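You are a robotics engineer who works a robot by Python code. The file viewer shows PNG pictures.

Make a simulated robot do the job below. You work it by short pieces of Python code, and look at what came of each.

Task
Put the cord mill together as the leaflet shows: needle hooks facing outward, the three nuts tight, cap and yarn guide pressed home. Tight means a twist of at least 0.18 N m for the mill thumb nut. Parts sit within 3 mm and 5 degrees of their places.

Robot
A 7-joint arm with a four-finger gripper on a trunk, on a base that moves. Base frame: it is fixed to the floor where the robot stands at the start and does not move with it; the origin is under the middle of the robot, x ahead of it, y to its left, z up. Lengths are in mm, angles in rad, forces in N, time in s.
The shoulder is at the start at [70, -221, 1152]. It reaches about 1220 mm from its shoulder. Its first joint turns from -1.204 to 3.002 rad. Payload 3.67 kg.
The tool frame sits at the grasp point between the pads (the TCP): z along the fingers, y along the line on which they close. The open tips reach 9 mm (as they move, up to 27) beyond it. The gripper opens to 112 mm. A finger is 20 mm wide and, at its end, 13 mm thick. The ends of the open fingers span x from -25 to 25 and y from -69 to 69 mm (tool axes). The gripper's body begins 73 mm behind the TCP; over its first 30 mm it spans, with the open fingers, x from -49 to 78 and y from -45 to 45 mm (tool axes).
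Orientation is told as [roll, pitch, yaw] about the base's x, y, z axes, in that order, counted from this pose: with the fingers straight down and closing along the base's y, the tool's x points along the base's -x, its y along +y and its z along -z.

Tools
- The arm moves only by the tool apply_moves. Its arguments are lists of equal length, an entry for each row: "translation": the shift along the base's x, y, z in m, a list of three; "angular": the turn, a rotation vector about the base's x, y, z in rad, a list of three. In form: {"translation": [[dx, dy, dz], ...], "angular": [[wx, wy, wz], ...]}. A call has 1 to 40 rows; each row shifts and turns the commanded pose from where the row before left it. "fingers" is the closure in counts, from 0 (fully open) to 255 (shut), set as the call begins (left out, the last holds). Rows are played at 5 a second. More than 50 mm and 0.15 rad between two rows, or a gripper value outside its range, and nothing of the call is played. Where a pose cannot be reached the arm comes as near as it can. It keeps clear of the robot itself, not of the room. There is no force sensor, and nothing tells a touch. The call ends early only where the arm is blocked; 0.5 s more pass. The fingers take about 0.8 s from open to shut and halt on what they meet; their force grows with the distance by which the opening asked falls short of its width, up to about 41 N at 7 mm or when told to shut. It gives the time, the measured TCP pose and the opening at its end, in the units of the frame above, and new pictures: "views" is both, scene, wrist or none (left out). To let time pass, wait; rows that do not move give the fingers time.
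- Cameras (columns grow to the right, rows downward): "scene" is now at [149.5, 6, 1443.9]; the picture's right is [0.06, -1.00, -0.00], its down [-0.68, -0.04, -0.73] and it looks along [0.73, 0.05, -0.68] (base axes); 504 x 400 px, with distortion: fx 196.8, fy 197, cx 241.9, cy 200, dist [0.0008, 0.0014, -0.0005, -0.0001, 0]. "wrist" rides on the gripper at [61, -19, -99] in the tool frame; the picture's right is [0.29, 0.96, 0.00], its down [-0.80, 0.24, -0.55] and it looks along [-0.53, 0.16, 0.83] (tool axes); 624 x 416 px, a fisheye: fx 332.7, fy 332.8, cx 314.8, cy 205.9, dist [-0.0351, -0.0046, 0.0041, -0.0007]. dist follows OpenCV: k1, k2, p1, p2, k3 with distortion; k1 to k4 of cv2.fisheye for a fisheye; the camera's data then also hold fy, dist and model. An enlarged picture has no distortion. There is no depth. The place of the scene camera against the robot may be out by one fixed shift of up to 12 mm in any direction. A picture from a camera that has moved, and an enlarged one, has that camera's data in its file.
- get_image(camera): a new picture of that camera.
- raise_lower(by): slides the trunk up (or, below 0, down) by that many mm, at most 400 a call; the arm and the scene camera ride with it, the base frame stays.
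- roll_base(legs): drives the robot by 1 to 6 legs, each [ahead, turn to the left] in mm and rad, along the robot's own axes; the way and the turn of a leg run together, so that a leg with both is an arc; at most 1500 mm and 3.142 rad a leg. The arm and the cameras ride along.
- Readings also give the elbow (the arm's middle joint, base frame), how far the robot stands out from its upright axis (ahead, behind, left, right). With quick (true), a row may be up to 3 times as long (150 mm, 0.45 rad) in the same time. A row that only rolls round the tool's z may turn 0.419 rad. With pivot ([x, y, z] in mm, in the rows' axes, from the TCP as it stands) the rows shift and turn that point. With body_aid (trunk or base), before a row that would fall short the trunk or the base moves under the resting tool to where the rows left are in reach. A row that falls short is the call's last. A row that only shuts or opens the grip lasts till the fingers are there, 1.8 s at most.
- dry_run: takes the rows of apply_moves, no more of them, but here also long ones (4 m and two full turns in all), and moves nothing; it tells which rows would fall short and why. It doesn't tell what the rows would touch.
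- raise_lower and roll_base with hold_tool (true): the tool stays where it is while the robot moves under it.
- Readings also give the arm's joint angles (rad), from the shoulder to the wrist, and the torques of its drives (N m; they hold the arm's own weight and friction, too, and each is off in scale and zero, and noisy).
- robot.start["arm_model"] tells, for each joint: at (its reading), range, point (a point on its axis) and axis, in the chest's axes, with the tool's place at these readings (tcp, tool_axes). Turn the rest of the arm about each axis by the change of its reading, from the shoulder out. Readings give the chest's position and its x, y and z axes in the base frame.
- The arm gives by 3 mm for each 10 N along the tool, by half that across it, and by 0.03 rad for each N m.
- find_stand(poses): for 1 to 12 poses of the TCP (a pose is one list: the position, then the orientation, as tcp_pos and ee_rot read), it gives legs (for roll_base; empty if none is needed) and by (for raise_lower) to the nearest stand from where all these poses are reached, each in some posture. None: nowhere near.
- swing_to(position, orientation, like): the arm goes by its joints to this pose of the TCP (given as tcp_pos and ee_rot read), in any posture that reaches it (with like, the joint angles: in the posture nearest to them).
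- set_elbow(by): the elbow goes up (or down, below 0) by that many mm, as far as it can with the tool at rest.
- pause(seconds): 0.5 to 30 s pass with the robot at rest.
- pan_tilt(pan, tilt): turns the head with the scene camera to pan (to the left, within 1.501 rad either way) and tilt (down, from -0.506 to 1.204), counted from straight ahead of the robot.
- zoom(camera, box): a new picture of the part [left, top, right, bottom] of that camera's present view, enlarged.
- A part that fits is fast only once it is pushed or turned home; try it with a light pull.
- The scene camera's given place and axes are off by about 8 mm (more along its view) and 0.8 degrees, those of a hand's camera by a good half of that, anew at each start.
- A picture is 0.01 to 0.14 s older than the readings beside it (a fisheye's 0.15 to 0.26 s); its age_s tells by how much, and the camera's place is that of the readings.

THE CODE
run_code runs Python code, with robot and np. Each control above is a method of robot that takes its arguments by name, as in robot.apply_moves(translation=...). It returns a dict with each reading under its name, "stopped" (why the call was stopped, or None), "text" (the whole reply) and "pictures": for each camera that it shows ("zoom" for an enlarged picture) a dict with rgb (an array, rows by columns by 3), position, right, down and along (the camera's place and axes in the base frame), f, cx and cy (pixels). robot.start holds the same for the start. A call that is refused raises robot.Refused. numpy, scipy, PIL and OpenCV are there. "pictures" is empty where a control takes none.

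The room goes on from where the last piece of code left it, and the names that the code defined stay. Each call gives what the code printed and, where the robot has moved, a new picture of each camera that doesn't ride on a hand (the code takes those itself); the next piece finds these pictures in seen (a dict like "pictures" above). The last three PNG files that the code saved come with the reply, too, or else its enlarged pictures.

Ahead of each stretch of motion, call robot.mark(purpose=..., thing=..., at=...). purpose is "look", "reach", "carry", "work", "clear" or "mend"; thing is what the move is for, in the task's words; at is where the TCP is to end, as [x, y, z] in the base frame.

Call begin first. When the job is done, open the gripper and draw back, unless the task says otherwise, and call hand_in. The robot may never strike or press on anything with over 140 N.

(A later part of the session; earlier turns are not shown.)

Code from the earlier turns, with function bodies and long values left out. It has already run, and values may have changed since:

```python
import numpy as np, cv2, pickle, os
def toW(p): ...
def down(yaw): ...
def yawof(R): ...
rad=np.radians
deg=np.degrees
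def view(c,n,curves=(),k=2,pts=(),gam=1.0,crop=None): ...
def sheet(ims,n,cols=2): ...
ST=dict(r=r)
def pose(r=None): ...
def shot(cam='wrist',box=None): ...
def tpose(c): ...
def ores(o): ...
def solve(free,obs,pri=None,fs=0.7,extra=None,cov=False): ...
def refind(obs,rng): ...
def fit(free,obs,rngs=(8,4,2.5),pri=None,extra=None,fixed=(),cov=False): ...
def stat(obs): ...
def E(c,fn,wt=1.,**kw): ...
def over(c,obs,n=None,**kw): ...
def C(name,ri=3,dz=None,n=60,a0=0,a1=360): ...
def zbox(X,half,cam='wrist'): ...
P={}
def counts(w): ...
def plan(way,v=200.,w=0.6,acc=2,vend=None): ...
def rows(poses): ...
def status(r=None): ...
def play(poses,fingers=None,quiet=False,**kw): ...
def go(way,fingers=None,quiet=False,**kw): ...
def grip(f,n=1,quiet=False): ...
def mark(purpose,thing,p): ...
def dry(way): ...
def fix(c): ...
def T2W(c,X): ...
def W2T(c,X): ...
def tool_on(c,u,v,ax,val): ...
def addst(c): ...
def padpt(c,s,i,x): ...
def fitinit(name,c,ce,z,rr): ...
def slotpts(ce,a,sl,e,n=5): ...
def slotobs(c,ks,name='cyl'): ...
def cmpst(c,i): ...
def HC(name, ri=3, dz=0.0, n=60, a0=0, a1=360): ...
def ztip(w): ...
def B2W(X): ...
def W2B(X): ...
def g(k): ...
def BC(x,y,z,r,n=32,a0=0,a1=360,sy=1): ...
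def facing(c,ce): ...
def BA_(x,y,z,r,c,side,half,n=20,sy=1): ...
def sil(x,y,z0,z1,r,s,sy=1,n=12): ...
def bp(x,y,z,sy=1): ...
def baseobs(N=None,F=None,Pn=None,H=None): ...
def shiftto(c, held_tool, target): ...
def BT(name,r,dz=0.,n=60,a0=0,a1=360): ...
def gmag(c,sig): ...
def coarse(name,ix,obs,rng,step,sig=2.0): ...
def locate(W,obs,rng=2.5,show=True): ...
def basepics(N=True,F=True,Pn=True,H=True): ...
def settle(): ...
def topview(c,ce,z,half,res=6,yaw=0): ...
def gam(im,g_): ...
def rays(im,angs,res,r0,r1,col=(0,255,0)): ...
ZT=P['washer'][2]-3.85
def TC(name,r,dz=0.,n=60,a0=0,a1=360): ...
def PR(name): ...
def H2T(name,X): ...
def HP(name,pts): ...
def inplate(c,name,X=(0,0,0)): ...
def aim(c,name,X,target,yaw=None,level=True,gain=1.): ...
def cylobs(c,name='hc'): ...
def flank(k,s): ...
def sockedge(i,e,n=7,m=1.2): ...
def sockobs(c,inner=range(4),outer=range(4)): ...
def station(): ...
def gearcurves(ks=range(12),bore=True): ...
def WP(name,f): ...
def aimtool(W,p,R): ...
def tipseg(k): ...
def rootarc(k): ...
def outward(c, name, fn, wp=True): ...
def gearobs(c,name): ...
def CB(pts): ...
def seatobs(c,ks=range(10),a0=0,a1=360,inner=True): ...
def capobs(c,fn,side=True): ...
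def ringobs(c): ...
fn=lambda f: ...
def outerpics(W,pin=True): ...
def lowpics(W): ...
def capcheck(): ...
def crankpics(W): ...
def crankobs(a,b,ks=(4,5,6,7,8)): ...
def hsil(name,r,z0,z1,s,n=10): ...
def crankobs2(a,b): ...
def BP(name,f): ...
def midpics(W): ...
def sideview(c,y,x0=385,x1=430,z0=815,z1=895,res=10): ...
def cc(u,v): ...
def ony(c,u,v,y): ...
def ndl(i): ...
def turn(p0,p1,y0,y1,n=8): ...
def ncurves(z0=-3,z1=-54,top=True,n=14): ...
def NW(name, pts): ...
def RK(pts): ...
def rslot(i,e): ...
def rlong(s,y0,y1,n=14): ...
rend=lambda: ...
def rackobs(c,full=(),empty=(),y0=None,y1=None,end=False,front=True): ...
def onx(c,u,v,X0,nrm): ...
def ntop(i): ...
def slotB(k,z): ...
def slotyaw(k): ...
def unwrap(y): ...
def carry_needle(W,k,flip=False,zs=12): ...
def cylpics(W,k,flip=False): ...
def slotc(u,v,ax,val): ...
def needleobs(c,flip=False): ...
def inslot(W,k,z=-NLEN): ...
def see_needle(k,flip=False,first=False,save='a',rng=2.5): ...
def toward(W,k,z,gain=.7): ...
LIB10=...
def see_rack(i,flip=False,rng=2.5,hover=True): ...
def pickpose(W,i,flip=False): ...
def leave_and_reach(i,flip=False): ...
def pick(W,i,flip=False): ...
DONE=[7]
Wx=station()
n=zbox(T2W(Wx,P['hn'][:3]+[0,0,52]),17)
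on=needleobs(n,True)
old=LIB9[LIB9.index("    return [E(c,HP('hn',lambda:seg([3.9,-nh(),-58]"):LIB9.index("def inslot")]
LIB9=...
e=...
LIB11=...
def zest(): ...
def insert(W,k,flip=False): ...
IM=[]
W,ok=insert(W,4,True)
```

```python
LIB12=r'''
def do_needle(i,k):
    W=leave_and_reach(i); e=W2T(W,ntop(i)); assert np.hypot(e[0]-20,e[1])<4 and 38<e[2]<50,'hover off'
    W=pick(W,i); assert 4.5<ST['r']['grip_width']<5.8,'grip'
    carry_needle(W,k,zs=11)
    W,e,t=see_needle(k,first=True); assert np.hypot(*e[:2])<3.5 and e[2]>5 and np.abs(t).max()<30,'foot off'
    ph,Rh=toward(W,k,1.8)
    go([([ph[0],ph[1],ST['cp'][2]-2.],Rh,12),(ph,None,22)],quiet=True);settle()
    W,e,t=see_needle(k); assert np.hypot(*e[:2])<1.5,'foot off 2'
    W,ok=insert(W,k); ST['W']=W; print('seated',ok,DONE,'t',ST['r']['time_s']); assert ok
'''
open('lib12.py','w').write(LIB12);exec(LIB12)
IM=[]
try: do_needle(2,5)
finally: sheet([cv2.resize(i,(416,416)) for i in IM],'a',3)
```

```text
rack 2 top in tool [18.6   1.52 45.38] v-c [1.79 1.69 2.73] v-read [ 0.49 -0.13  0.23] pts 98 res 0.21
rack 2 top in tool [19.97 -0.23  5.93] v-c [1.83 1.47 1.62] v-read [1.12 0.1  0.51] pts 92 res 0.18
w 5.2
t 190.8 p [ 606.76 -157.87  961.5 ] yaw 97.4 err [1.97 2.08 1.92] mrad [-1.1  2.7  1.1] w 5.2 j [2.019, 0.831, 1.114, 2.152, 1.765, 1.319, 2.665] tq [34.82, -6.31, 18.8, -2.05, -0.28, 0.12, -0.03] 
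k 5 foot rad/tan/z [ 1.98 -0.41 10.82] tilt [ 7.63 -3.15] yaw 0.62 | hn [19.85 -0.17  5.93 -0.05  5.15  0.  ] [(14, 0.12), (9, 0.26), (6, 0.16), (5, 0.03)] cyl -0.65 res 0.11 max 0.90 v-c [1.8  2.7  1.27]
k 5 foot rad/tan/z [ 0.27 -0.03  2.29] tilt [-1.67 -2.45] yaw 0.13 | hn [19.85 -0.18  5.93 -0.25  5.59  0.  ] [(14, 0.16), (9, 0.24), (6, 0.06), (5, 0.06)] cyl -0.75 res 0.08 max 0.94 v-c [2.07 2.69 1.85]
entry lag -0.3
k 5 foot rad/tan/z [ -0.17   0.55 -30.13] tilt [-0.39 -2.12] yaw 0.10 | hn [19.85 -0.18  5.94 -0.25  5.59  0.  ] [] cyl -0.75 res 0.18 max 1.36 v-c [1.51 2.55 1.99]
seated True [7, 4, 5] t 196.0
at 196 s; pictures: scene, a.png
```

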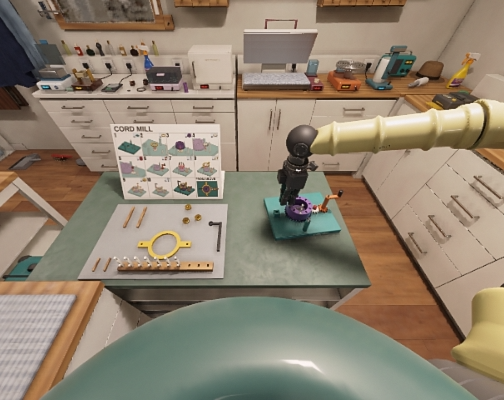

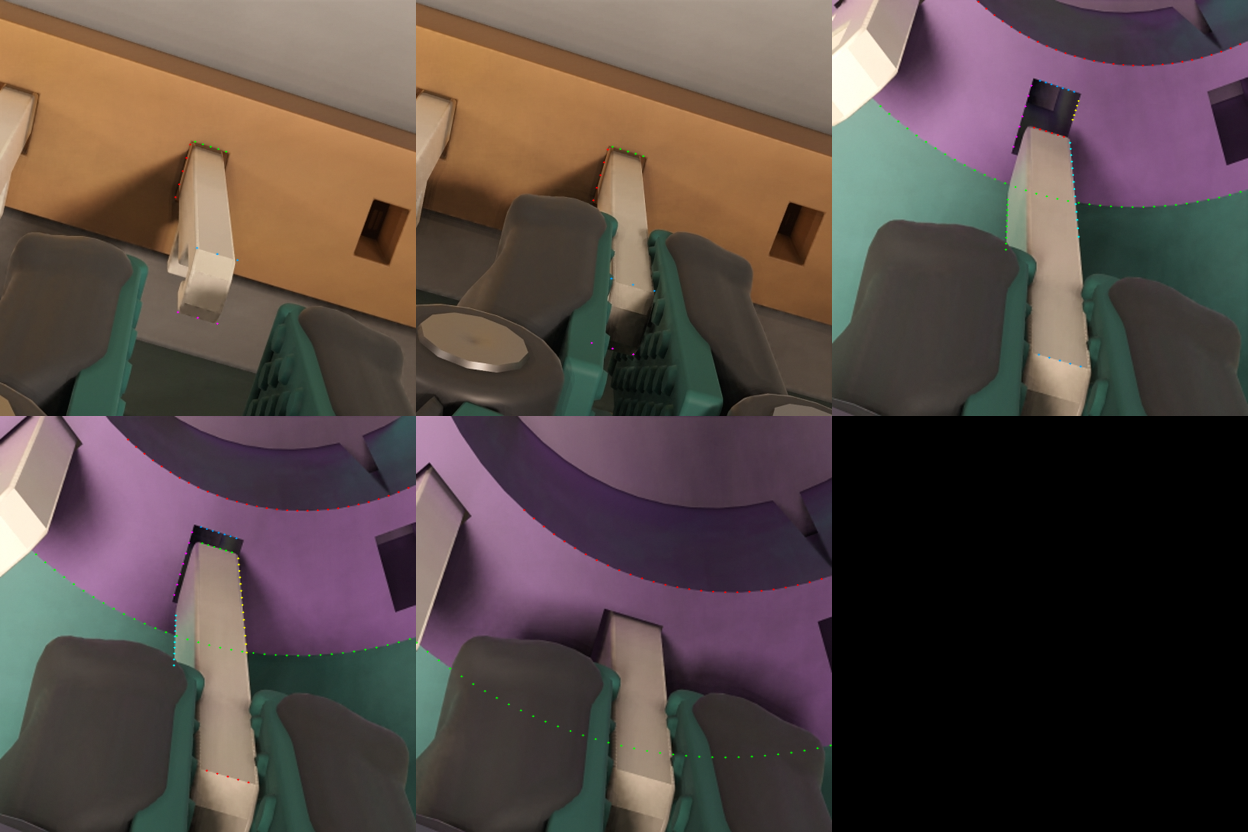

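```python
a_=LIB9.index("    key=skey(W); coarse(key");b_=LIB9.index("    on=needleobs(n,flip)")
LIB9=LIB9[:a_]+"""    key=skey(W); oc=[x for x in o if len(x['fn'](x['c']))>8]; osl=[x for x in o if len(x['fn'](x['c']))<=8]
    coarse(key,[0,1,2],oc,rng,.25); fit([key],oc,(4,2.5),{key:pri[key]})
    ot=[E(n,CB(slotpts(np.zeros(3),a,P['slot'][1:],e,7)),thr=6) for e in (3,0)]+[E(n,CB(slotpts(np.zeros(3),a,P['slot'][1:],2,14)[-5:]),thr=6)]
    if first: coarse('cB',[5],osl+ot,2.5,.05,1.0)
    elif osl: coarse('cB',[5],osl,1.2,.05,1.0)
    refind(osl,3)
"""+LIB9[b_:]
open('lib9.py','w').write(LIB9);exec(LIB9)
IM=[]
try: do_needle(3,6)
finally: sheet([cv2.resize(i,(416,416)) for i in IM]+[cv2.resize(view(zbox(B2W([0,0,60]),60,'scene'),None,k=1),(416,327))],'a',3)
```

```text
rack 3 top in tool [18.59  0.84 44.76] v-c [1.77 1.27 2.09] v-read [ 0.38 -0.28 -0.32] pts 98 res 0.20
rack 3 top in tool [20.42  0.46  7.  ] v-c [1.39 1.67 2.1 ] v-read [-0.05  0.3  -0.35] pts 91 res 0.22
w 5.0
t 211.4 p [ 573.65 -173.04  962.5 ] yaw 132.5 err [0.53 1.35 1.85] mrad [ 5.6  5.4 -4.7] w 5.0 j [1.965, 0.911, 1.192, 2.232, 1.724, 1.372, 2.086] tq [33.82, -6.52, 17.66, -0.89, -0.24, 0.0, 0.08] 
k 6 foot rad/tan/z [ 1.99 -1.33 11.09] tilt [-0.51  7.83] yaw 0.59 | hn [20.   -0.17  7.    2.5   3.97  0.  ] [(14, 0.19), (9, 0.02), (6, 0.08), (5, 0.04)] cyl -1.61 res 0.08 max 1.01 v-c [1.2  2.23 1.68]
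k 6 foot rad/tan/z [-0.34  0.13  1.6 ] tilt [5.75 2.37] yaw 0.14 | hn [20.01 -0.17  7.    2.74  4.4   0.  ] [(14, 0.15), (9, 0.07), (6, 0.06), (5, 0.1)] cyl -1.58 res 0.09 max 0.98 v-c [1.01 2.23 1.36]
entry lag -0.7
k 6 foot rad/tan/z [  0.1   -0.25 -29.78] tilt [5.87 1.76] yaw 0.12 | hn [20.01 -0.17  7.02  2.74  4.4   0.  ] [] cyl -1.58 res 0.15 max 0.95 v-c [1.16 2.51 1.89]
seated True [7, 4, 5, 6] t 217.0
at 217 s; pictures: scene, a.png
```

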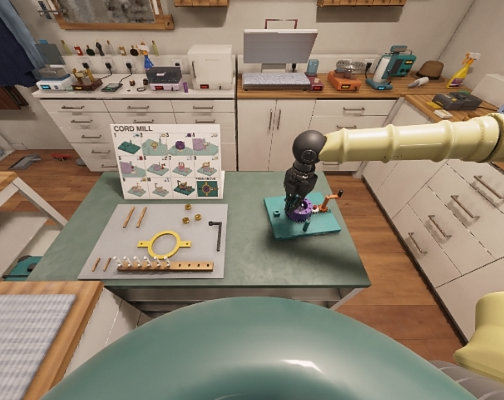

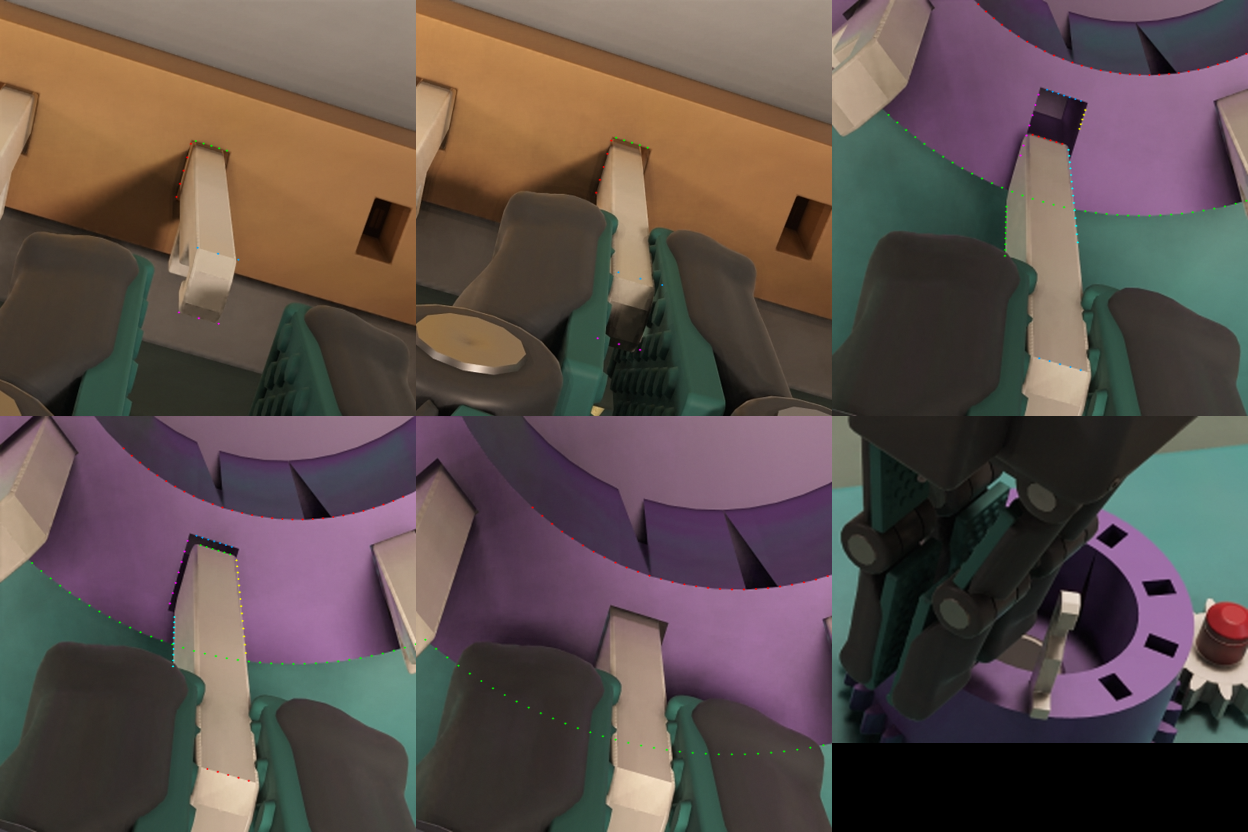

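```python
LIB11=LIB11.replace("    go([(ph-[0,0,25.3],None,30)],quiet=True); settle()\n","""    da=float(np.clip(-P['cB'][5]+.3*np.sign(-P['cB'][5]),-1.5,1.5)) if abs(P['cB'][5])>.5 else 0.
    ce=B2W(P['cB'][:3]); q=slotB(k,0); p=tpose(W)[0]+(ph-W['cp']); pn=ce+Rz(rad(da))@(p-ce)
    go([(ph+(pn-p)-[0,0,25.3],Rz(rad(da))@Rh,30)],quiet=True); settle(); P['cB'][5]+=.7*da
""")
open('lib11.py','w').write(LIB11);exec(LIB11)
LIB10=LIB10.replace("grip(counts(9.5),quiet=True)","grip(counts(8.8),quiet=True)");open('lib10.py','w').write(LIB10);exec(LIB10)
IM=[]
try: do_needle(4,8)
finally: sheet([cv2.resize(i,(416,416)) for i in IM]+[cv2.resize(view(zbox(B2W([0,0,60]),60,'scene'),None,k=1),(416,327))],'a',3)
```

```text
rack 4 top in tool [19.17  1.43 44.9 ] v-c [1.37 1.7  2.31] v-read [ 0.13 -0.44 -0.4 ] pts 97 res 0.19
rack 4 top in tool [19.74  0.16  7.26] v-c [1.63 1.88 2.49] v-read [ 0.42 -0.57 -0.16] pts 93 res 0.24
w 5.2
t 232.9 p [ 560.89 -238.39  963.9 ] yaw -155.9 err [0.44 1.22 3.  ] mrad [1.9 2.2 0.4] w 5.2 j [1.854, 1.079, 1.337, 2.265, 1.684, 1.497, 0.744] tq [30.55, -6.47, 18.41, -0.6, -0.14, 0.09, -0.13] 
k 8 foot rad/tan/z [-0.78 -1.53 11.31] tilt [-1.38 -1.18] yaw 0.01 | hn [20.   -0.19  7.26 -1.99 -1.18  0.  ] [(13, 0.32), (9, 0.4), (6, 0.17), (5, 0.14)] cyl -1.45 res 0.13 max 0.97 v-c [1.18 1.77 1.82]
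k 8 foot rad/tan/z [0.12 0.27 1.46] tilt [-0.83 -0.36] yaw 0.03 | hn [20.   -0.18  7.26 -2.06 -0.91  0.  ] [(14, 0.54), (9, 0.37), (6, 0.05), (5, 0.04)] cyl -1.45 res 0.10 max 0.99 v-c [1.21 1.48 1.49]
entry lag 0.9
k 8 foot rad/tan/z [  0.04  -0.07 -30.05] tilt [-0.09  1.7 ] yaw 0.07 | hn [20.   -0.18  7.26 -2.06 -0.91  0.  ] [] cyl -0.05 res 0.08 max 1.02 v-c [1.12 1.43 1.73]
seated True [7, 4, 5, 6, 8] t 238.3
at 238 s; pictures: scene, a.png
```

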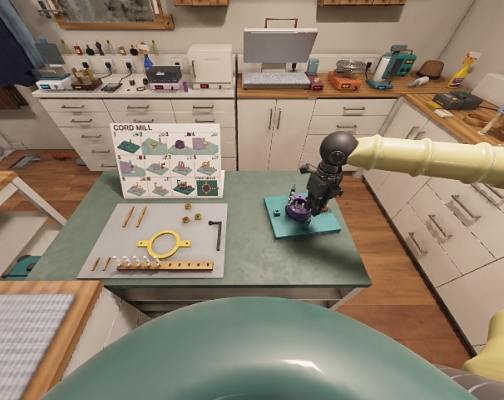

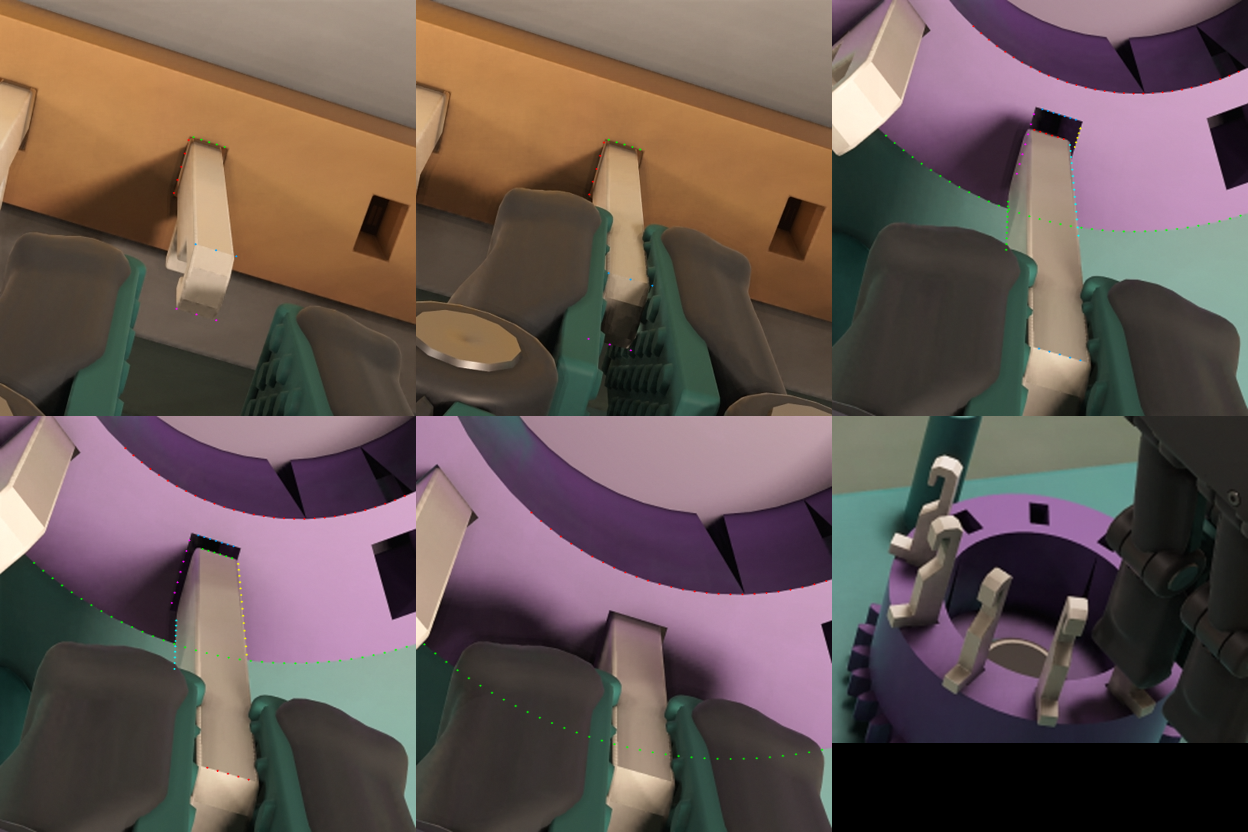

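```python
def run(i,k):
    global IM
    IM=[]
    try: do_needle(i,k)
    finally: sheet([cv2.resize(x,(312,312)) for x in IM[1:]],'a',4)
run(5,9)
```

```text
rack 5 top in tool [19.55  1.16 44.46] v-c [1.   1.62 1.87] v-read [0.04 0.14 0.4 ] pts 96 res 0.25
rack 5 top in tool [20.41 -0.54  6.82] v-c [0.59 0.96 1.62] v-read [-0.19  0.1   0.03] pts 91 res 0.37
w 5.4
t 255.2 p [ 586.45 -265.02  962.1 ] yaw -118.8 err [1.47 1.93 1.63] mrad [-2.6  1.5 -3.2] w 5.4 j [1.724, 1.112, 1.466, 2.206, 1.642, 1.56, 0.019] tq [30.38, -3.24, 18.1, 0.19, -0.25, 0.19, -0.14] 
k 9 foot rad/tan/z [-2.33  0.95 10.49] tilt [ 0.02 -0.98] yaw 0.98 | hn [20.93 -0.16  6.82  0.57  1.29  0.  ] [(14, 0.44), (10, 0.38), (6, 0.08), (5, 0.09)] cyl -1.31 res 0.10 max 0.87 v-c [2.07 1.77 1.01]
k 9 foot rad/tan/z [-0.2  -0.19  2.05] tilt [ 0.49 -2.01] yaw 0.51 | hn [20.92 -0.18  6.82  0.52  1.53  0.  ] [(14, 0.44), (10, 0.43), (6, 0.11), (5, 0.25)] cyl -1.33 res 0.10 max 1.04 v-c [1.95 2.05 1.26]
entry lag 0.7
k 9 foot rad/tan/z [  0.1    0.33 -30.27] tilt [1.81 0.07] yaw 1.17 | hn [20.92 -0.18  6.83  0.52  1.53  0.  ] [] cyl -0.48 res 0.06 max 1.43 v-c [1.91 1.83 1.27]
seated True [7, 4, 5, 6, 8, 9] t 260.5
at 260 s; pictures: scene, a.png
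```

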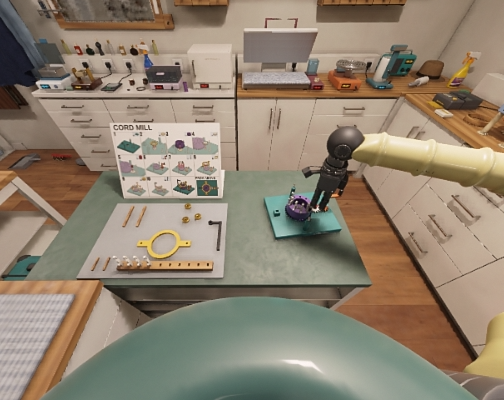

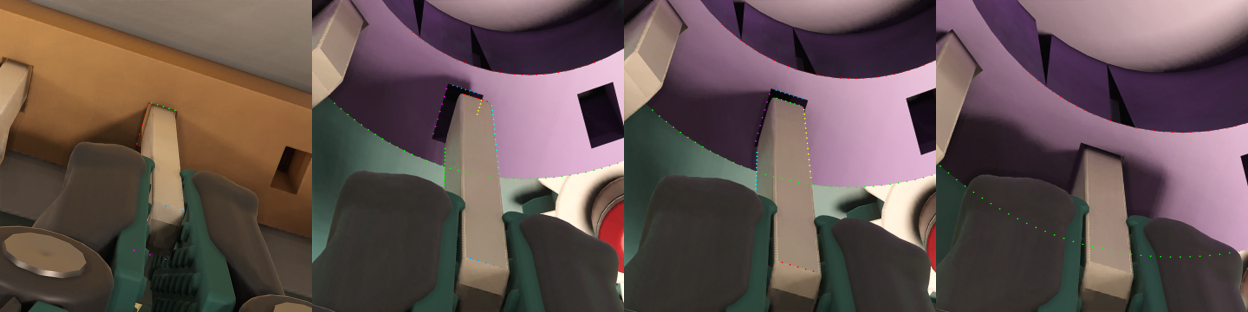

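```python
LIB10=LIB10.replace("grip(counts(8.8),quiet=True)","grip(counts(8.0),quiet=True); print('open',ST['r']['grip_width'])").replace("Rg@[20,0,ztip(5)-20]","Rg@[20.8,0,ztip(5)-19]");open('lib10.py','w').write(LIB10);exec(LIB10)
run(6,0)
```

```text
open 8.1
rack 6 top in tool [19.64  1.54 44.95] v-c [1.58 1.67 1.32] v-read [0.31 0.01 0.45] pts 97 res 0.23
rack 6 top in tool [21.36  0.25  7.99] v-c [1.01 1.86 1.18] v-read [-0.04  0.48  1.  ] pts 91 res 0.22
w 5.1
t 278.0 p [ 620.35 -274.12  962.7 ] yaw -83.0 err [0.78 0.2  1.06] mrad [2.8 0.7 2.7] w 5.1 j [1.566, 1.087, 1.627, 2.124, 1.593, 1.616, -0.658] tq [32.17, 1.85, 17.97, 1.6, -0.3, 0.05, -0.07] 
k 0 foot rad/tan/z [-1.7   2.14 11.35] tilt [-3.7  -3.18] yaw 0.54 | hn [21.63 -0.13  7.99 -1.69 -3.5   0.  ] [(14, 0.17), (10, 0.18), (6, 0.07), (5, 0.12)] cyl -1.09 res 0.15 max 1.25 v-c [2.47 2.04 1.85]
k 0 foot rad/tan/z [0.5  0.31 1.22] tilt [-2.85 -2.03] yaw 0.05 | hn [21.65 -0.16  7.99 -1.58 -3.76  0.  ] [(14, 0.12), (10, 0.17), (6, 0.09), (5, 0.13)] cyl -1.15 res 0.13 max 1.13 v-c [2.66 1.67 1.3 ]
entry lag -0.2
k 0 foot rad/tan/z [ -0.31   0.34 -30.05] tilt [-3.67 -1.51] yaw 0.73 | hn [21.65 -0.16  7.99 -1.58 -3.76  0.  ] [] cyl -0.48 res 0.15 max 0.78 v-c [2.45 2.02 1.57]
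seated True [7, 4, 5, 6, 8, 9, 0] t 283.8
at 284 s; pictures: scene, a.png
```

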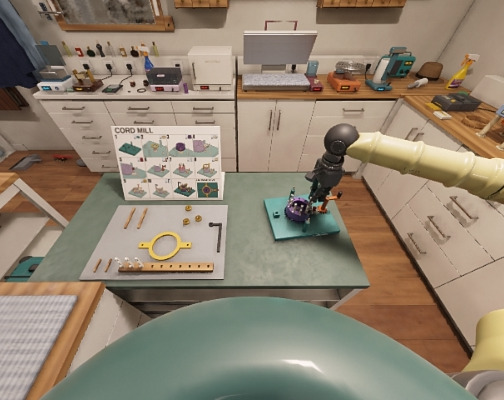

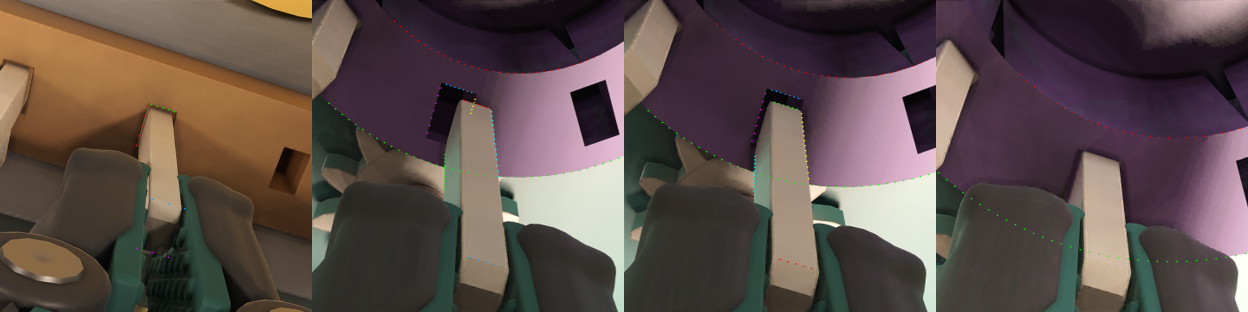

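```python
print('elbow',toW(ST['r']['elbow']),ST['r']['chest position'])
assert toW(ST['r']['elbow'])[2]>1000
run(7,1)
print('elbow',toW(ST['r']['elbow']))
```

```text
elbow [ 341.56 -666.07 1147.3 ] [757.7, 650.7, 1157.3]
open 7.8
rack 7 top in tool [19.79  1.09 45.23] v-c [1.62 1.35 1.67] v-read [ 0.8  -0.41  0.27] pts 98 res 0.26
rack 7 top in tool [20.41  0.36  8.29] v-c [2.03 1.83 1.89] v-read [ 0.93 -0.18  0.34] pts 92 res 0.35
w 5.0
t 302.0 p [ 652.38 -257.93  964.9 ] yaw -46.6 err [0.83 0.34 2.97] mrad [ 1.8 -4.4  2.8] w 5.0 j [1.553, 1.018, 1.679, 2.046, 1.604, 1.66, -1.304] tq [36.15, 1.4, 19.72, 0.06, -0.25, 0.12, -0.05] 
k 1 foot rad/tan/z [ 0.14  1.86 10.99] tilt [ 0.51 -3.05] yaw 0.19 | hn [20.5  -0.19  8.29 -3.21  1.29  0.  ] [(14, 0.33), (10, 0.33), (6, 0.05), (5, 0.07)] cyl -0.33 res 0.11 max 1.07 v-c [2.77 1.32 1.51]
k 1 foot rad/tan/z [0.39 0.23 1.06] tilt [ 0.84 -2.45] yaw 0.19 | hn [20.49 -0.2   8.29 -3.08  1.37  0.  ] [(14, 0.32), (10, 0.29), (6, 0.06), (5, 0.07)] cyl -0.28 res 0.09 max 1.07 v-c [3.22 1.14 0.75]
entry lag 0.5
k 1 foot rad/tan/z [ -0.44   0.42 -30.06] tilt [ 0.73 -2.03] yaw 0.65 | hn [20.49 -0.2   8.3  -3.08  1.37  0.  ] [] cyl -0.78 res 0.15 max 1.71 v-c [3.   1.55 1.01]
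seated True [7, 4, 5, 6, 8, 9, 0, 1] t 307.3
elbow [ 370.05 -649.94 1126.  ]
at 307 s; pictures: scene, a.png
```

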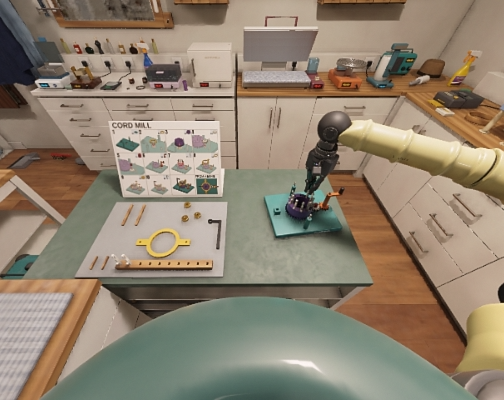

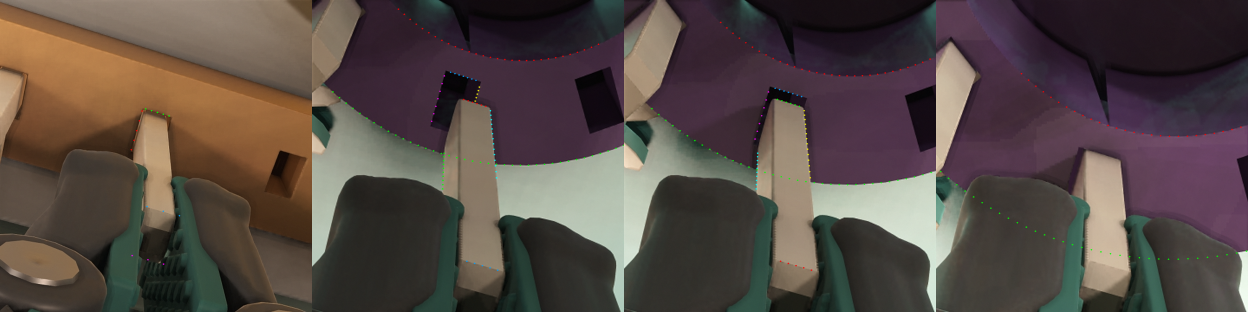

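```python
run(8,2)
print('elbow',toW(ST['r']['elbow']))
```

```text
open 7.6
rack 8 top in tool [19.21  1.17 46.18] v-c [2.14 1.47 2.6 ] v-read [-0.8   0.05  0.59] pts 93 res 0.21
rack 8 top in tool [20.13 -0.82  7.68] v-c [2.83 0.57 2.23] v-read [-0.09  0.61  0.01] pts 83 res 0.34
w 5.3
t 326.4 p [ 671.47 -228.84  963.3 ] yaw -11.5 err [ 3.16 -1.43  1.98] mrad [-2.7  3.5  0.6] w 5.3 j [1.524, 0.946, 1.691, 2.002, 1.583, 1.663, -1.888] tq [36.3, 2.05, 20.25, 2.83, -0.22, 0.1, 0.0] 
k 2 foot rad/tan/z [ 2.21  1.68 11.78] tilt [6.9  3.61] yaw -0.34 | hn [20.25 -0.1   7.68 -1.96  2.03  0.  ] [(14, 0.2), (10, 0.15), (6, 0.2), (5, 0.04)] cyl -0.74 res 0.18 max 1.14 v-c [4.37 1.46 2.18]
k 2 foot rad/tan/z [ 0.12 -0.5   1.25] tilt [-0.4   1.62] yaw -0.35 | hn [20.25 -0.1   7.68 -1.78  2.33  0.  ] [(14, 0.12), (10, 0.11), (6, 0.1), (5, 0.08)] cyl -0.78 res 0.13 max 1.16 v-c [4.18 0.91 1.69]
entry lag 0.3
k 2 foot rad/tan/z [ -0.17   0.4  -30.32] tilt [2.5  0.57] yaw 0.33 | hn [20.25 -0.1   7.68 -1.78  2.33  0.  ] [] cyl -0.42 res 0.16 max 0.74 v-c [4.21 0.73 1.61]
seated True [7, 4, 5, 6, 8, 9, 0, 1, 2] t 331.9
elbow [ 399.65 -624.89 1126.  ]
at 332 s; pictures: scene, a.png
```

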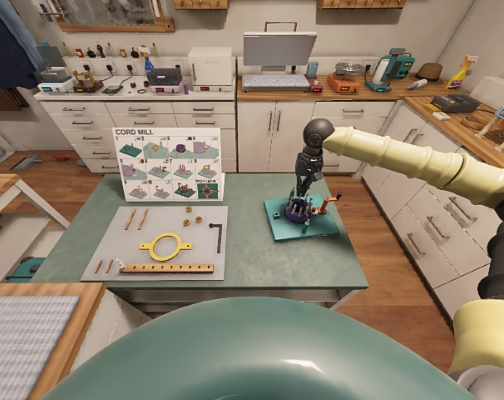

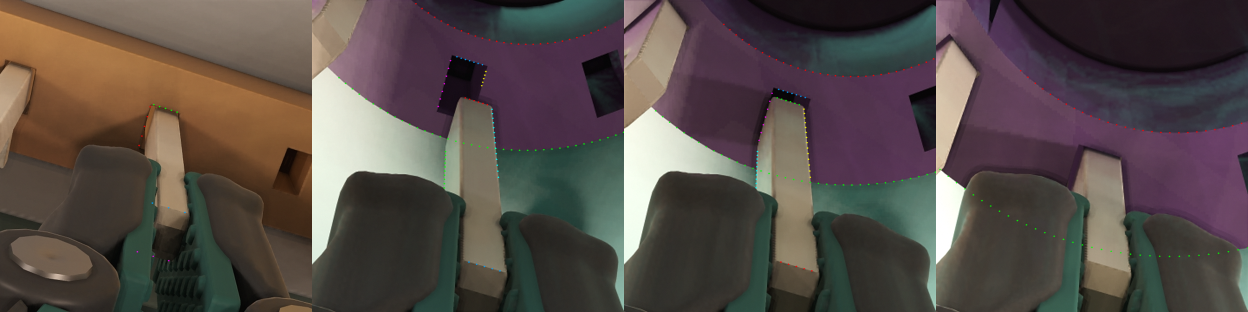

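```python
OFFB=np.array([4.0,.8,1.7]);OFFR=np.array([3.0,1.0,2.2])
def carry_needle(W,k,flip=False,zs=12):
    p=ST['cp'].copy();y0=unwrap(deg(yawof(ST['cR'])))
    ph,Rh=aim(W,'hn',[0,0,-g('NL')],W2B(slotB(k,zs)),yaw=slotyaw(k))
    y1=unwrap(deg(yawof(Rh)));mid=down(rad((y0+y1)/2))
    ph=ph+(tpose(W)[0]-W['cp'])-OFFB
    a=np.array([p[0]+15,p[1]-20,1015.]);b=np.array([ph[0]-12,ph[1]+18,1025.])
    mark('carry','needle',ph-[0,0,zs+30])
    go([(p+[0,0,24],None,60),(p+[0,0,70],None,150),(a,None,170),((a+b)/2,mid,190),(b,Rh,190),([ph[0],ph[1],1008],None,100)],acc=2,w=.73,quiet=True)
    go([(ph,None,70)],quiet=True);settle();status()
LIB10=LIB10.replace("tg=tg-[.5,.2,1.5]","tg=tg-OFFR");open('lib10.py','w').write(LIB10);exec(LIB10)
run(9,3)
print('elbow',toW(ST['r']['elbow']))
```

```text
open 7.9
rack 9 top in tool [20.87 -0.28 44.53] v-c [3.11 0.62 1.72] v-read [-0.07  0.66  0.55] pts 84 res 0.22
rack 9 top in tool [20.98  0.04  8.9 ] v-c [2.9  0.68 2.46] v-read [-0.48  0.16  0.05] pts 74 res 0.22
w 5.1
t 353.2 p [ 663.06 -191.48  964.4 ] yaw 25.2 err [1.19 0.79 2.05] mrad [ 0.9 -1.2  0.7] w 5.1 j [1.55, 0.895, 1.676, 2.021, 1.597, 1.653, -2.461] tq [38.29, 1.35, 18.77, 2.12, -0.32, 0.13, 0.06] 
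k 3 foot rad/tan/z [ 0.29  2.37 10.39] tilt [-7.1  -3.58] yaw 0.68 | hn [21.49 -0.14  8.9  -1.38 -4.47  0.  ] [(14, 0.1), (10, 0.23), (6, 0.06), (5, 0.1)] cyl -1.01 res 0.21 max 1.01 v-c [3.52 2.5  1.14]
k 3 foot rad/tan/z [-0.39 -0.56  2.31] tilt [-2.41  2.65] yaw -0.16 | hn [21.49 -0.16  8.9  -1.44 -4.4   0.  ] [(14, 0.21), (10, 0.26), (6, 0.11), (5, 0.07)] cyl -0.67 res 0.20 max 1.06 v-c [3.15 2.29 1.65]
entry lag -0.8
k 3 foot rad/tan/z [  0.42   0.18 -30.45] tilt [0.62 4.94] yaw -0.26 | hn [21.49 -0.16  8.9  -1.44 -4.4   0.  ] [] cyl 0.01 res 0.25 max 1.15 v-c [3.74 2.61 1.44]
seated True [7, 4, 5, 6, 8, 9, 0, 1, 2, 3] t 358.8
elbow [ 424.67 -603.24 1125.6 ]
at 359 s; pictures: scene, a.png
```

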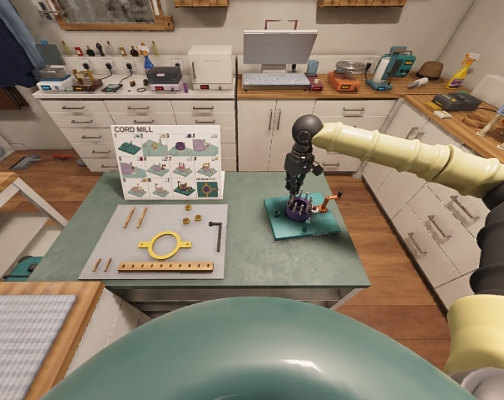

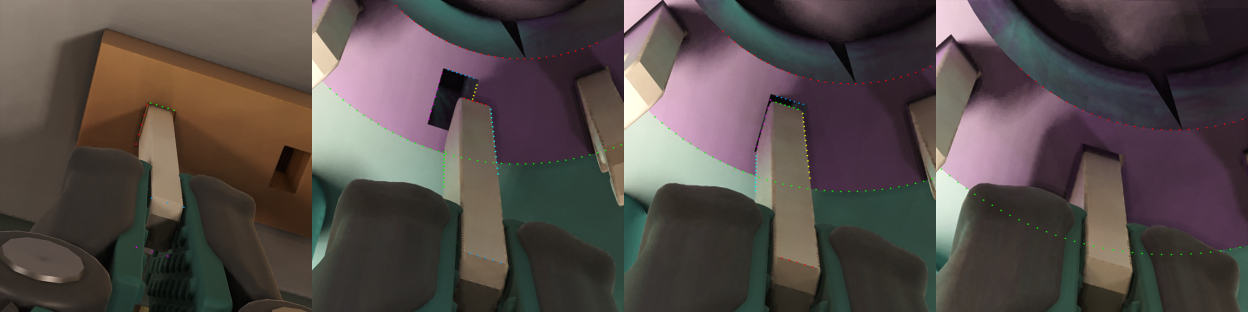

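```python
p=ST['cp'].copy();mark('clear','needle',p+[0,0,55])
grip(counts(8.0),quiet=True)
go([(p+[0,0,26],None,60),(p+[0,0,55],None,130)],quiet=True)
ra=deg(np.arctan2(*(P['rh1'][:2]-P['rh2'][:2])[::-1]));YR=ra-38-90;print(ra,YR)
Rg=down(rad(YR));tg=np.r_[P['ring'][:2],ZT+1.5+ztip(109.5)]
mark('reach','ring',tg);t_=tg-OFFR
go([([p[0]-15,p[1]+40,995],down(rad(18)),170),(t_+[15,-40,110],Rg,200),(t_+[0,0,80],None,120),(t_+[0,0,36],None,80)],fingers=0,acc=3,quiet=True);settle();status()
def see_ring_tray():
    W=station();r=zbox(P['ring'][:3],64);a=zbox(P['rh1'][:3],16);b=zbox(P['rh2'][:3],16)
    o=ringobs(r)+[E(a,C('rh1',n=24)),E(b,C('rh2',n=24))]
    locate(W,o[:2],3);locate(W,o,.5);print('ring in tool',W2T(W,P['ring'][:3]),stat(o))
    return W,[r,a,b],o
W,cs,o=see_ring_tray()
sheet([over(c,o,k=1,gam=.9) for c in cs]+[view(zbox(B2W([0,0,60]),62,'scene'),None,k=1.24)],'a')
```

```text
89.2464143488878 -38.7535856511122
t 366.6 p [486.32 273.13 855.9 ] yaw -39.0 err [2.02 0.47 1.11] mrad [-3.4 -1.1 -3.9] w 111.9 j [1.443, 0.017, 1.522, 1.878, 1.431, 1.564, -0.604] tq [41.66, -2.06, 18.8, 4.17, -0.35, -0.01, -0.11] 
loc n366.6 vis-cmd [3.31 0.85 1.49] [-2.35 -2.14 -3.58] pts 185 res 0.09 max 0.09
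loc n366.6 vis-cmd [3.33 0.84 1.4 ] [-2.41 -2.42 -3.09] pts 215 res 0.26 max 0.62
ring in tool [ 0.49 -0.07 40.34] [(88, 0.17), (97, 0.08), (15, 0.62), (15, 0.35)]
at 367 s; pictures: scene, a.png
```

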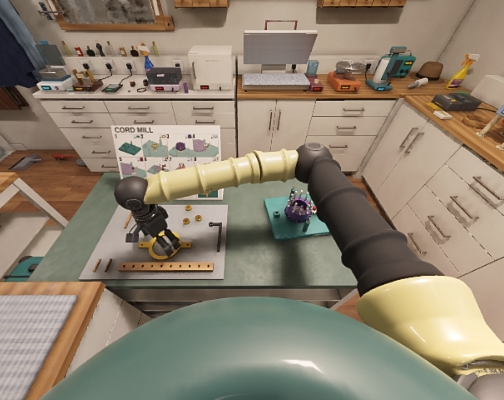

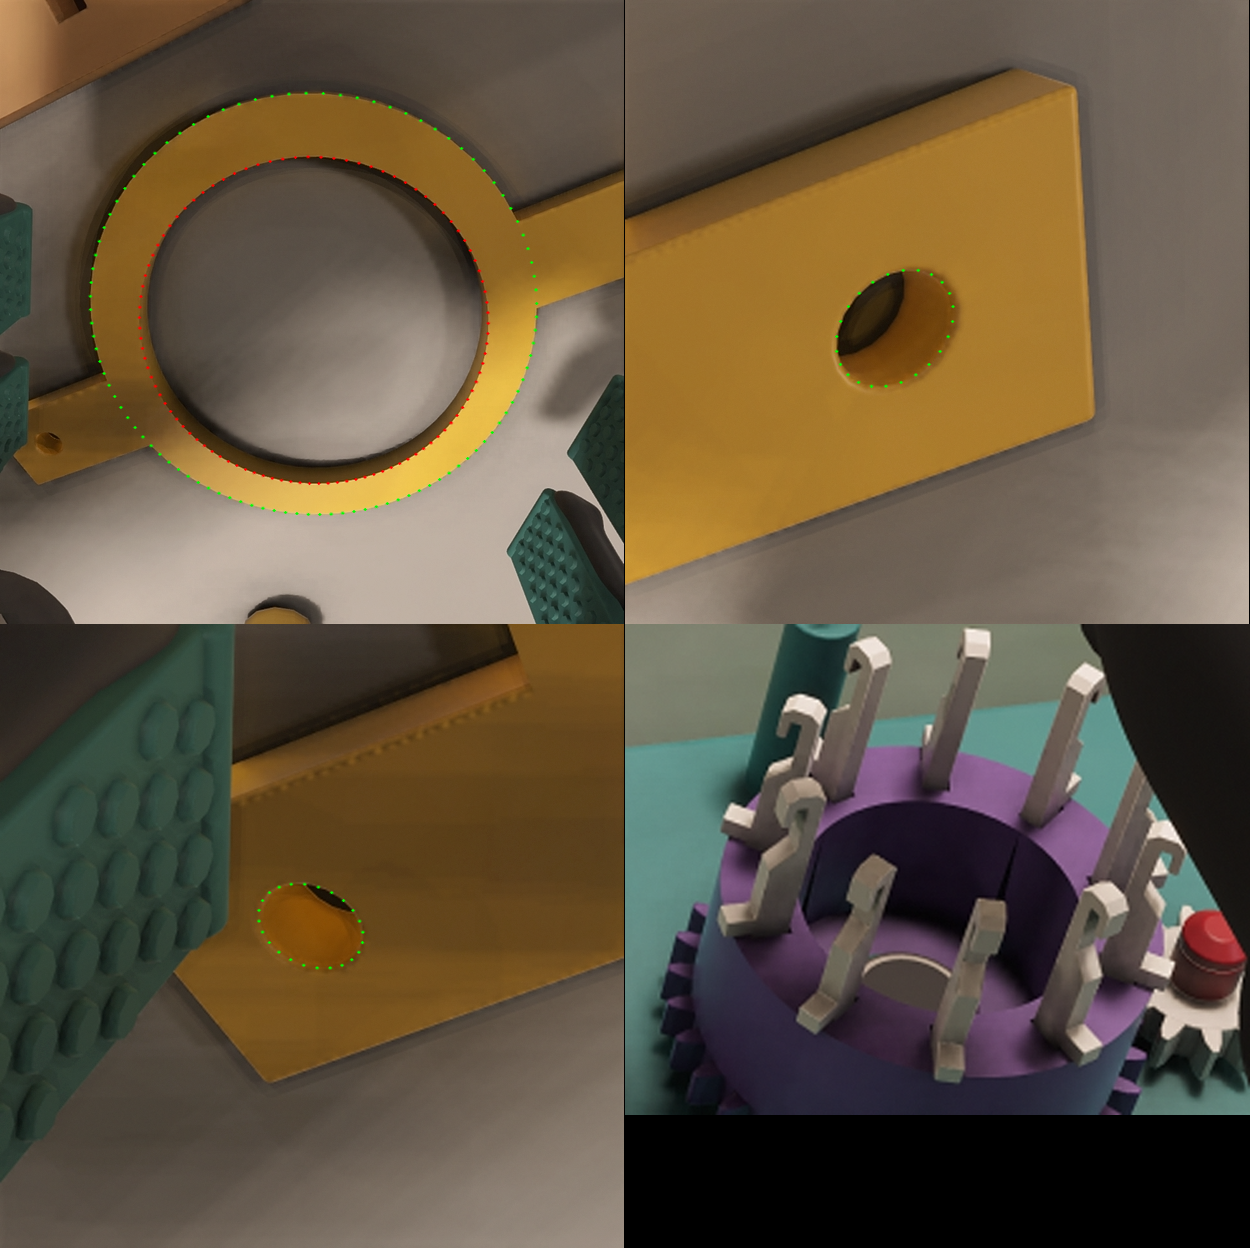

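```python
import os,glob
os.chdir('/workdir/runs/start0')
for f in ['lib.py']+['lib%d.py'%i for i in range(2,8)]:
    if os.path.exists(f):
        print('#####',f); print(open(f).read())
```

```text
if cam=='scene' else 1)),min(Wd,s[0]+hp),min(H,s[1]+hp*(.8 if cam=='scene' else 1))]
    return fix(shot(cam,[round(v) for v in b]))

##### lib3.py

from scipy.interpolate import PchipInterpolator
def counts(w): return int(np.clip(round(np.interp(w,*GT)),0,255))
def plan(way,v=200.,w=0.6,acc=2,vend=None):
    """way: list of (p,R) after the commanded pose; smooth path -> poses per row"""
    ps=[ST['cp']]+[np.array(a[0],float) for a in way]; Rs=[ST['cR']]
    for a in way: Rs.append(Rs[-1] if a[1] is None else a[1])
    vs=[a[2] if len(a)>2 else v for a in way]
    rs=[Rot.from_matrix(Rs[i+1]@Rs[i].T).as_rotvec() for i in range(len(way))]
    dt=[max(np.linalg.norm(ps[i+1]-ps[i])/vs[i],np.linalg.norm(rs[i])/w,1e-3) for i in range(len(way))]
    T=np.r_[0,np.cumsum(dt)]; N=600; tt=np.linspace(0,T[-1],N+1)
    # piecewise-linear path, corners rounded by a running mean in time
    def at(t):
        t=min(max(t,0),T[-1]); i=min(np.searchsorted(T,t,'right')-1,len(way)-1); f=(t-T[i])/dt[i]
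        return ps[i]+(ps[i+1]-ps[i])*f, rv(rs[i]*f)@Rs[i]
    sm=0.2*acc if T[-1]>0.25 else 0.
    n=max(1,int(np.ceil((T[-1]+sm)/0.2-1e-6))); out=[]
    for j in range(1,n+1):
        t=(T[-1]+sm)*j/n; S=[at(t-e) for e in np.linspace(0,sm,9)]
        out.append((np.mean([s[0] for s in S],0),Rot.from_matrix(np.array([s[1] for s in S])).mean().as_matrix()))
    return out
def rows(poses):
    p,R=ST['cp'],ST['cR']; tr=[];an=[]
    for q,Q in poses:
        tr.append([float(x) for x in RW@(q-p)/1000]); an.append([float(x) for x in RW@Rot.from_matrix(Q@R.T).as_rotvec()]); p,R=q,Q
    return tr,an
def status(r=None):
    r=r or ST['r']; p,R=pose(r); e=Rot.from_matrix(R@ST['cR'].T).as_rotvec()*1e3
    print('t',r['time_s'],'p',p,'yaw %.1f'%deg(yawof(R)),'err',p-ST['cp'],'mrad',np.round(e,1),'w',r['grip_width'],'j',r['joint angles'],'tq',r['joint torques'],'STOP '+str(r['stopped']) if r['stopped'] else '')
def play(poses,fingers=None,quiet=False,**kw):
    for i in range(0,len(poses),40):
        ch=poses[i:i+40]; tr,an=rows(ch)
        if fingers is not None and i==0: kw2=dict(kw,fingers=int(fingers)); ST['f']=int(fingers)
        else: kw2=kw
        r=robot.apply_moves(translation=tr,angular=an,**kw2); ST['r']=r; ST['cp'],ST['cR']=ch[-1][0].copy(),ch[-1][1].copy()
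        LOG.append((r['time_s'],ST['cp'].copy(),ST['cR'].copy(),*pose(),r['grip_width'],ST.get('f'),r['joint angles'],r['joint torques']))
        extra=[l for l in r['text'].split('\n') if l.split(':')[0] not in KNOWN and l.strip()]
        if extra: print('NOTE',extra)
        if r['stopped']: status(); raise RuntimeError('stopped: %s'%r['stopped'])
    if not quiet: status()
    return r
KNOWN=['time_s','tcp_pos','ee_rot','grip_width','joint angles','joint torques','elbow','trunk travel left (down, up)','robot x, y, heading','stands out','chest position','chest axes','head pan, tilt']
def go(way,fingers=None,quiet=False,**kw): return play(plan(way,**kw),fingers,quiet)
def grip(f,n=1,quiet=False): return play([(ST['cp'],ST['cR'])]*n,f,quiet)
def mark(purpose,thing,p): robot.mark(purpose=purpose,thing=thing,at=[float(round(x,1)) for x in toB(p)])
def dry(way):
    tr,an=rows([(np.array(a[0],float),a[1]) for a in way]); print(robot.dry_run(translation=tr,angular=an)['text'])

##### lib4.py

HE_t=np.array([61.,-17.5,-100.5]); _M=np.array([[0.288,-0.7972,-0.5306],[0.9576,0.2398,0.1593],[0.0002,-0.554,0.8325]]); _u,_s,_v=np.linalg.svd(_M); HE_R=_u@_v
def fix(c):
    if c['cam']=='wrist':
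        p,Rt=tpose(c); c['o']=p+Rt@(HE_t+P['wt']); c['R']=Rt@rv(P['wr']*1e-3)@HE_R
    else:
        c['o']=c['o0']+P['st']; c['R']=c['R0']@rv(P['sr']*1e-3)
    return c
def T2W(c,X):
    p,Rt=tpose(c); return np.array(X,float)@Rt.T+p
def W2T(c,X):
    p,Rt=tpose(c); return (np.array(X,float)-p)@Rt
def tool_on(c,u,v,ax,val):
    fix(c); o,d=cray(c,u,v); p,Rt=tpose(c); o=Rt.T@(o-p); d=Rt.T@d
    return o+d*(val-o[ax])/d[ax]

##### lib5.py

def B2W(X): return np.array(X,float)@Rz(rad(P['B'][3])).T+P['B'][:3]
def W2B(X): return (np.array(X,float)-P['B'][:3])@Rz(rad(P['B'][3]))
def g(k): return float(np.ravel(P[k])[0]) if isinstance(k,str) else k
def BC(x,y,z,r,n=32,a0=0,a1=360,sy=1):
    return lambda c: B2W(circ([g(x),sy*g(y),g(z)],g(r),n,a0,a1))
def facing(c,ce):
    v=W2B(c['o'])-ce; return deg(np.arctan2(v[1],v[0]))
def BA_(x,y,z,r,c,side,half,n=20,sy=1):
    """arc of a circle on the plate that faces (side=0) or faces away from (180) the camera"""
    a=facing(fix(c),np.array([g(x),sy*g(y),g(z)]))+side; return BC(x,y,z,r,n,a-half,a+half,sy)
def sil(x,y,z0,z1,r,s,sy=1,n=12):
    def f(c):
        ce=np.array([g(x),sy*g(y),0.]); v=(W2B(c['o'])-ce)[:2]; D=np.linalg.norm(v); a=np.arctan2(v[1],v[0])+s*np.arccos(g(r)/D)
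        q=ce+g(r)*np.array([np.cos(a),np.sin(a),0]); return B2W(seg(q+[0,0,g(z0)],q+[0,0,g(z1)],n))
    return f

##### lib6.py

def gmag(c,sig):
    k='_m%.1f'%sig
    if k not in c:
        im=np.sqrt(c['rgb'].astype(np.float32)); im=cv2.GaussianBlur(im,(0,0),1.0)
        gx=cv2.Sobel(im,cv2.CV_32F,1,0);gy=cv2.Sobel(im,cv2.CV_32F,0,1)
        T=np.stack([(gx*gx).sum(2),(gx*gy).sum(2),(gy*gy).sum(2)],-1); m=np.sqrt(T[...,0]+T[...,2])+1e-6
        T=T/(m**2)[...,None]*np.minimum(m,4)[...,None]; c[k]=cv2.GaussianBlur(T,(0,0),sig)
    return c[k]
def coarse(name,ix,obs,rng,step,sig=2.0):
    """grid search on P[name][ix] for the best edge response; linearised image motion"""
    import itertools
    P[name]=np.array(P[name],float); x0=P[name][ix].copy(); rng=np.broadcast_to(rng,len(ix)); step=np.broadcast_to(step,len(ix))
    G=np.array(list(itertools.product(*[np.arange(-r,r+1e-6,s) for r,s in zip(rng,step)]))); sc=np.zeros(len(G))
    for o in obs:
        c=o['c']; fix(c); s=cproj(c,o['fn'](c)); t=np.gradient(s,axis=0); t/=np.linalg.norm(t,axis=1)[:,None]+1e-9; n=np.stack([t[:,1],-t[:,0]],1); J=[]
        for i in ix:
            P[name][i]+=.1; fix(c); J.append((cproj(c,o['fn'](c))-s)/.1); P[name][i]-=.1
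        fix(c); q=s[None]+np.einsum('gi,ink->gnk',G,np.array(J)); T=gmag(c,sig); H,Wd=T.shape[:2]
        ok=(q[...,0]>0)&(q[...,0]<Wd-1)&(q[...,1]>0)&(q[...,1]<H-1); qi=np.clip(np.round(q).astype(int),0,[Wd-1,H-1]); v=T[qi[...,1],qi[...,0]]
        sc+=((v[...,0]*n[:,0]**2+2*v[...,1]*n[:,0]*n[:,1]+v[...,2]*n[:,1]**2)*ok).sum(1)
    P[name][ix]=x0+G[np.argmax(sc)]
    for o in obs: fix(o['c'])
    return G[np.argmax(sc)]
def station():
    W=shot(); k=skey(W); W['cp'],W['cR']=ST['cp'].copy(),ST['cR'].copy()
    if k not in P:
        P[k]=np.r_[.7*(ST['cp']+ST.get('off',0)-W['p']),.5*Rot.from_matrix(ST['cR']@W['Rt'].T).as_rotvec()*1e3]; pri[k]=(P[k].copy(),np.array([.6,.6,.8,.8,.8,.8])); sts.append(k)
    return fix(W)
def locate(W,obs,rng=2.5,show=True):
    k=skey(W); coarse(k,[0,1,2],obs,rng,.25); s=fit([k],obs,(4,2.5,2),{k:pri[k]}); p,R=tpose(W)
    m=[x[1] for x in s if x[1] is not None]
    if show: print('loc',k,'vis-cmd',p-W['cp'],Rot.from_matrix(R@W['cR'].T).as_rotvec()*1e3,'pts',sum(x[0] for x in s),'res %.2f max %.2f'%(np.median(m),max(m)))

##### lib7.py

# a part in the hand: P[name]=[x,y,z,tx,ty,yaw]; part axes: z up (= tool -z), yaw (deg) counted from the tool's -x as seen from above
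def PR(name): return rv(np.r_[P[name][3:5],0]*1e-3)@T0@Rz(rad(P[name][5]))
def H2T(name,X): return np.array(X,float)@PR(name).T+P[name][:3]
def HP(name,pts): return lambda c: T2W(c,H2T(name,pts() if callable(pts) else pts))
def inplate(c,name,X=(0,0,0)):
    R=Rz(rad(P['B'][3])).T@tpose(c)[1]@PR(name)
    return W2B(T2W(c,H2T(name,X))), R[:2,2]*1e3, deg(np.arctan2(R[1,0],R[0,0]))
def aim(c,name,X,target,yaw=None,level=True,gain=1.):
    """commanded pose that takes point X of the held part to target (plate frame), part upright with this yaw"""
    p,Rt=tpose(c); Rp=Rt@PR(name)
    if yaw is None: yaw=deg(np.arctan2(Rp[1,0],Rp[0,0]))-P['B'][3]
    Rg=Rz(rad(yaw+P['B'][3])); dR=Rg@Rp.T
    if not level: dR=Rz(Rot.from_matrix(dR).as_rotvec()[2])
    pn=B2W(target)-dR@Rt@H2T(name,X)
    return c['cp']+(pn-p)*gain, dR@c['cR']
at 367 s; pictures: none, as the robot has not moved
```

```python
s=fix(shot('scene')); w=fix(shot())
sheet([view(s,None,k=1.9),view(w,None,[C('ring',3)(w)],k=1.5)],'a',2)
print(W2T(W,P['ring'][:3]), ST['cp'], W['cp'])
status()
```

```text
[ 0.49 -0.07 40.34] [484.31 272.66 854.79] [484.31 272.66 854.79]
t 366.6 p [486.32 273.13 855.9 ] yaw -39.0 err [2.02 0.47 1.11] mrad [-3.4 -1.1 -3.9] w 111.9 j [1.443, 0.017, 1.522, 1.878, 1.431, 1.564, -0.604] tq [41.66, -2.06, 18.8, 4.17, -0.35, -0.01, -0.11]
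at 367 s; pictures: a.png
```

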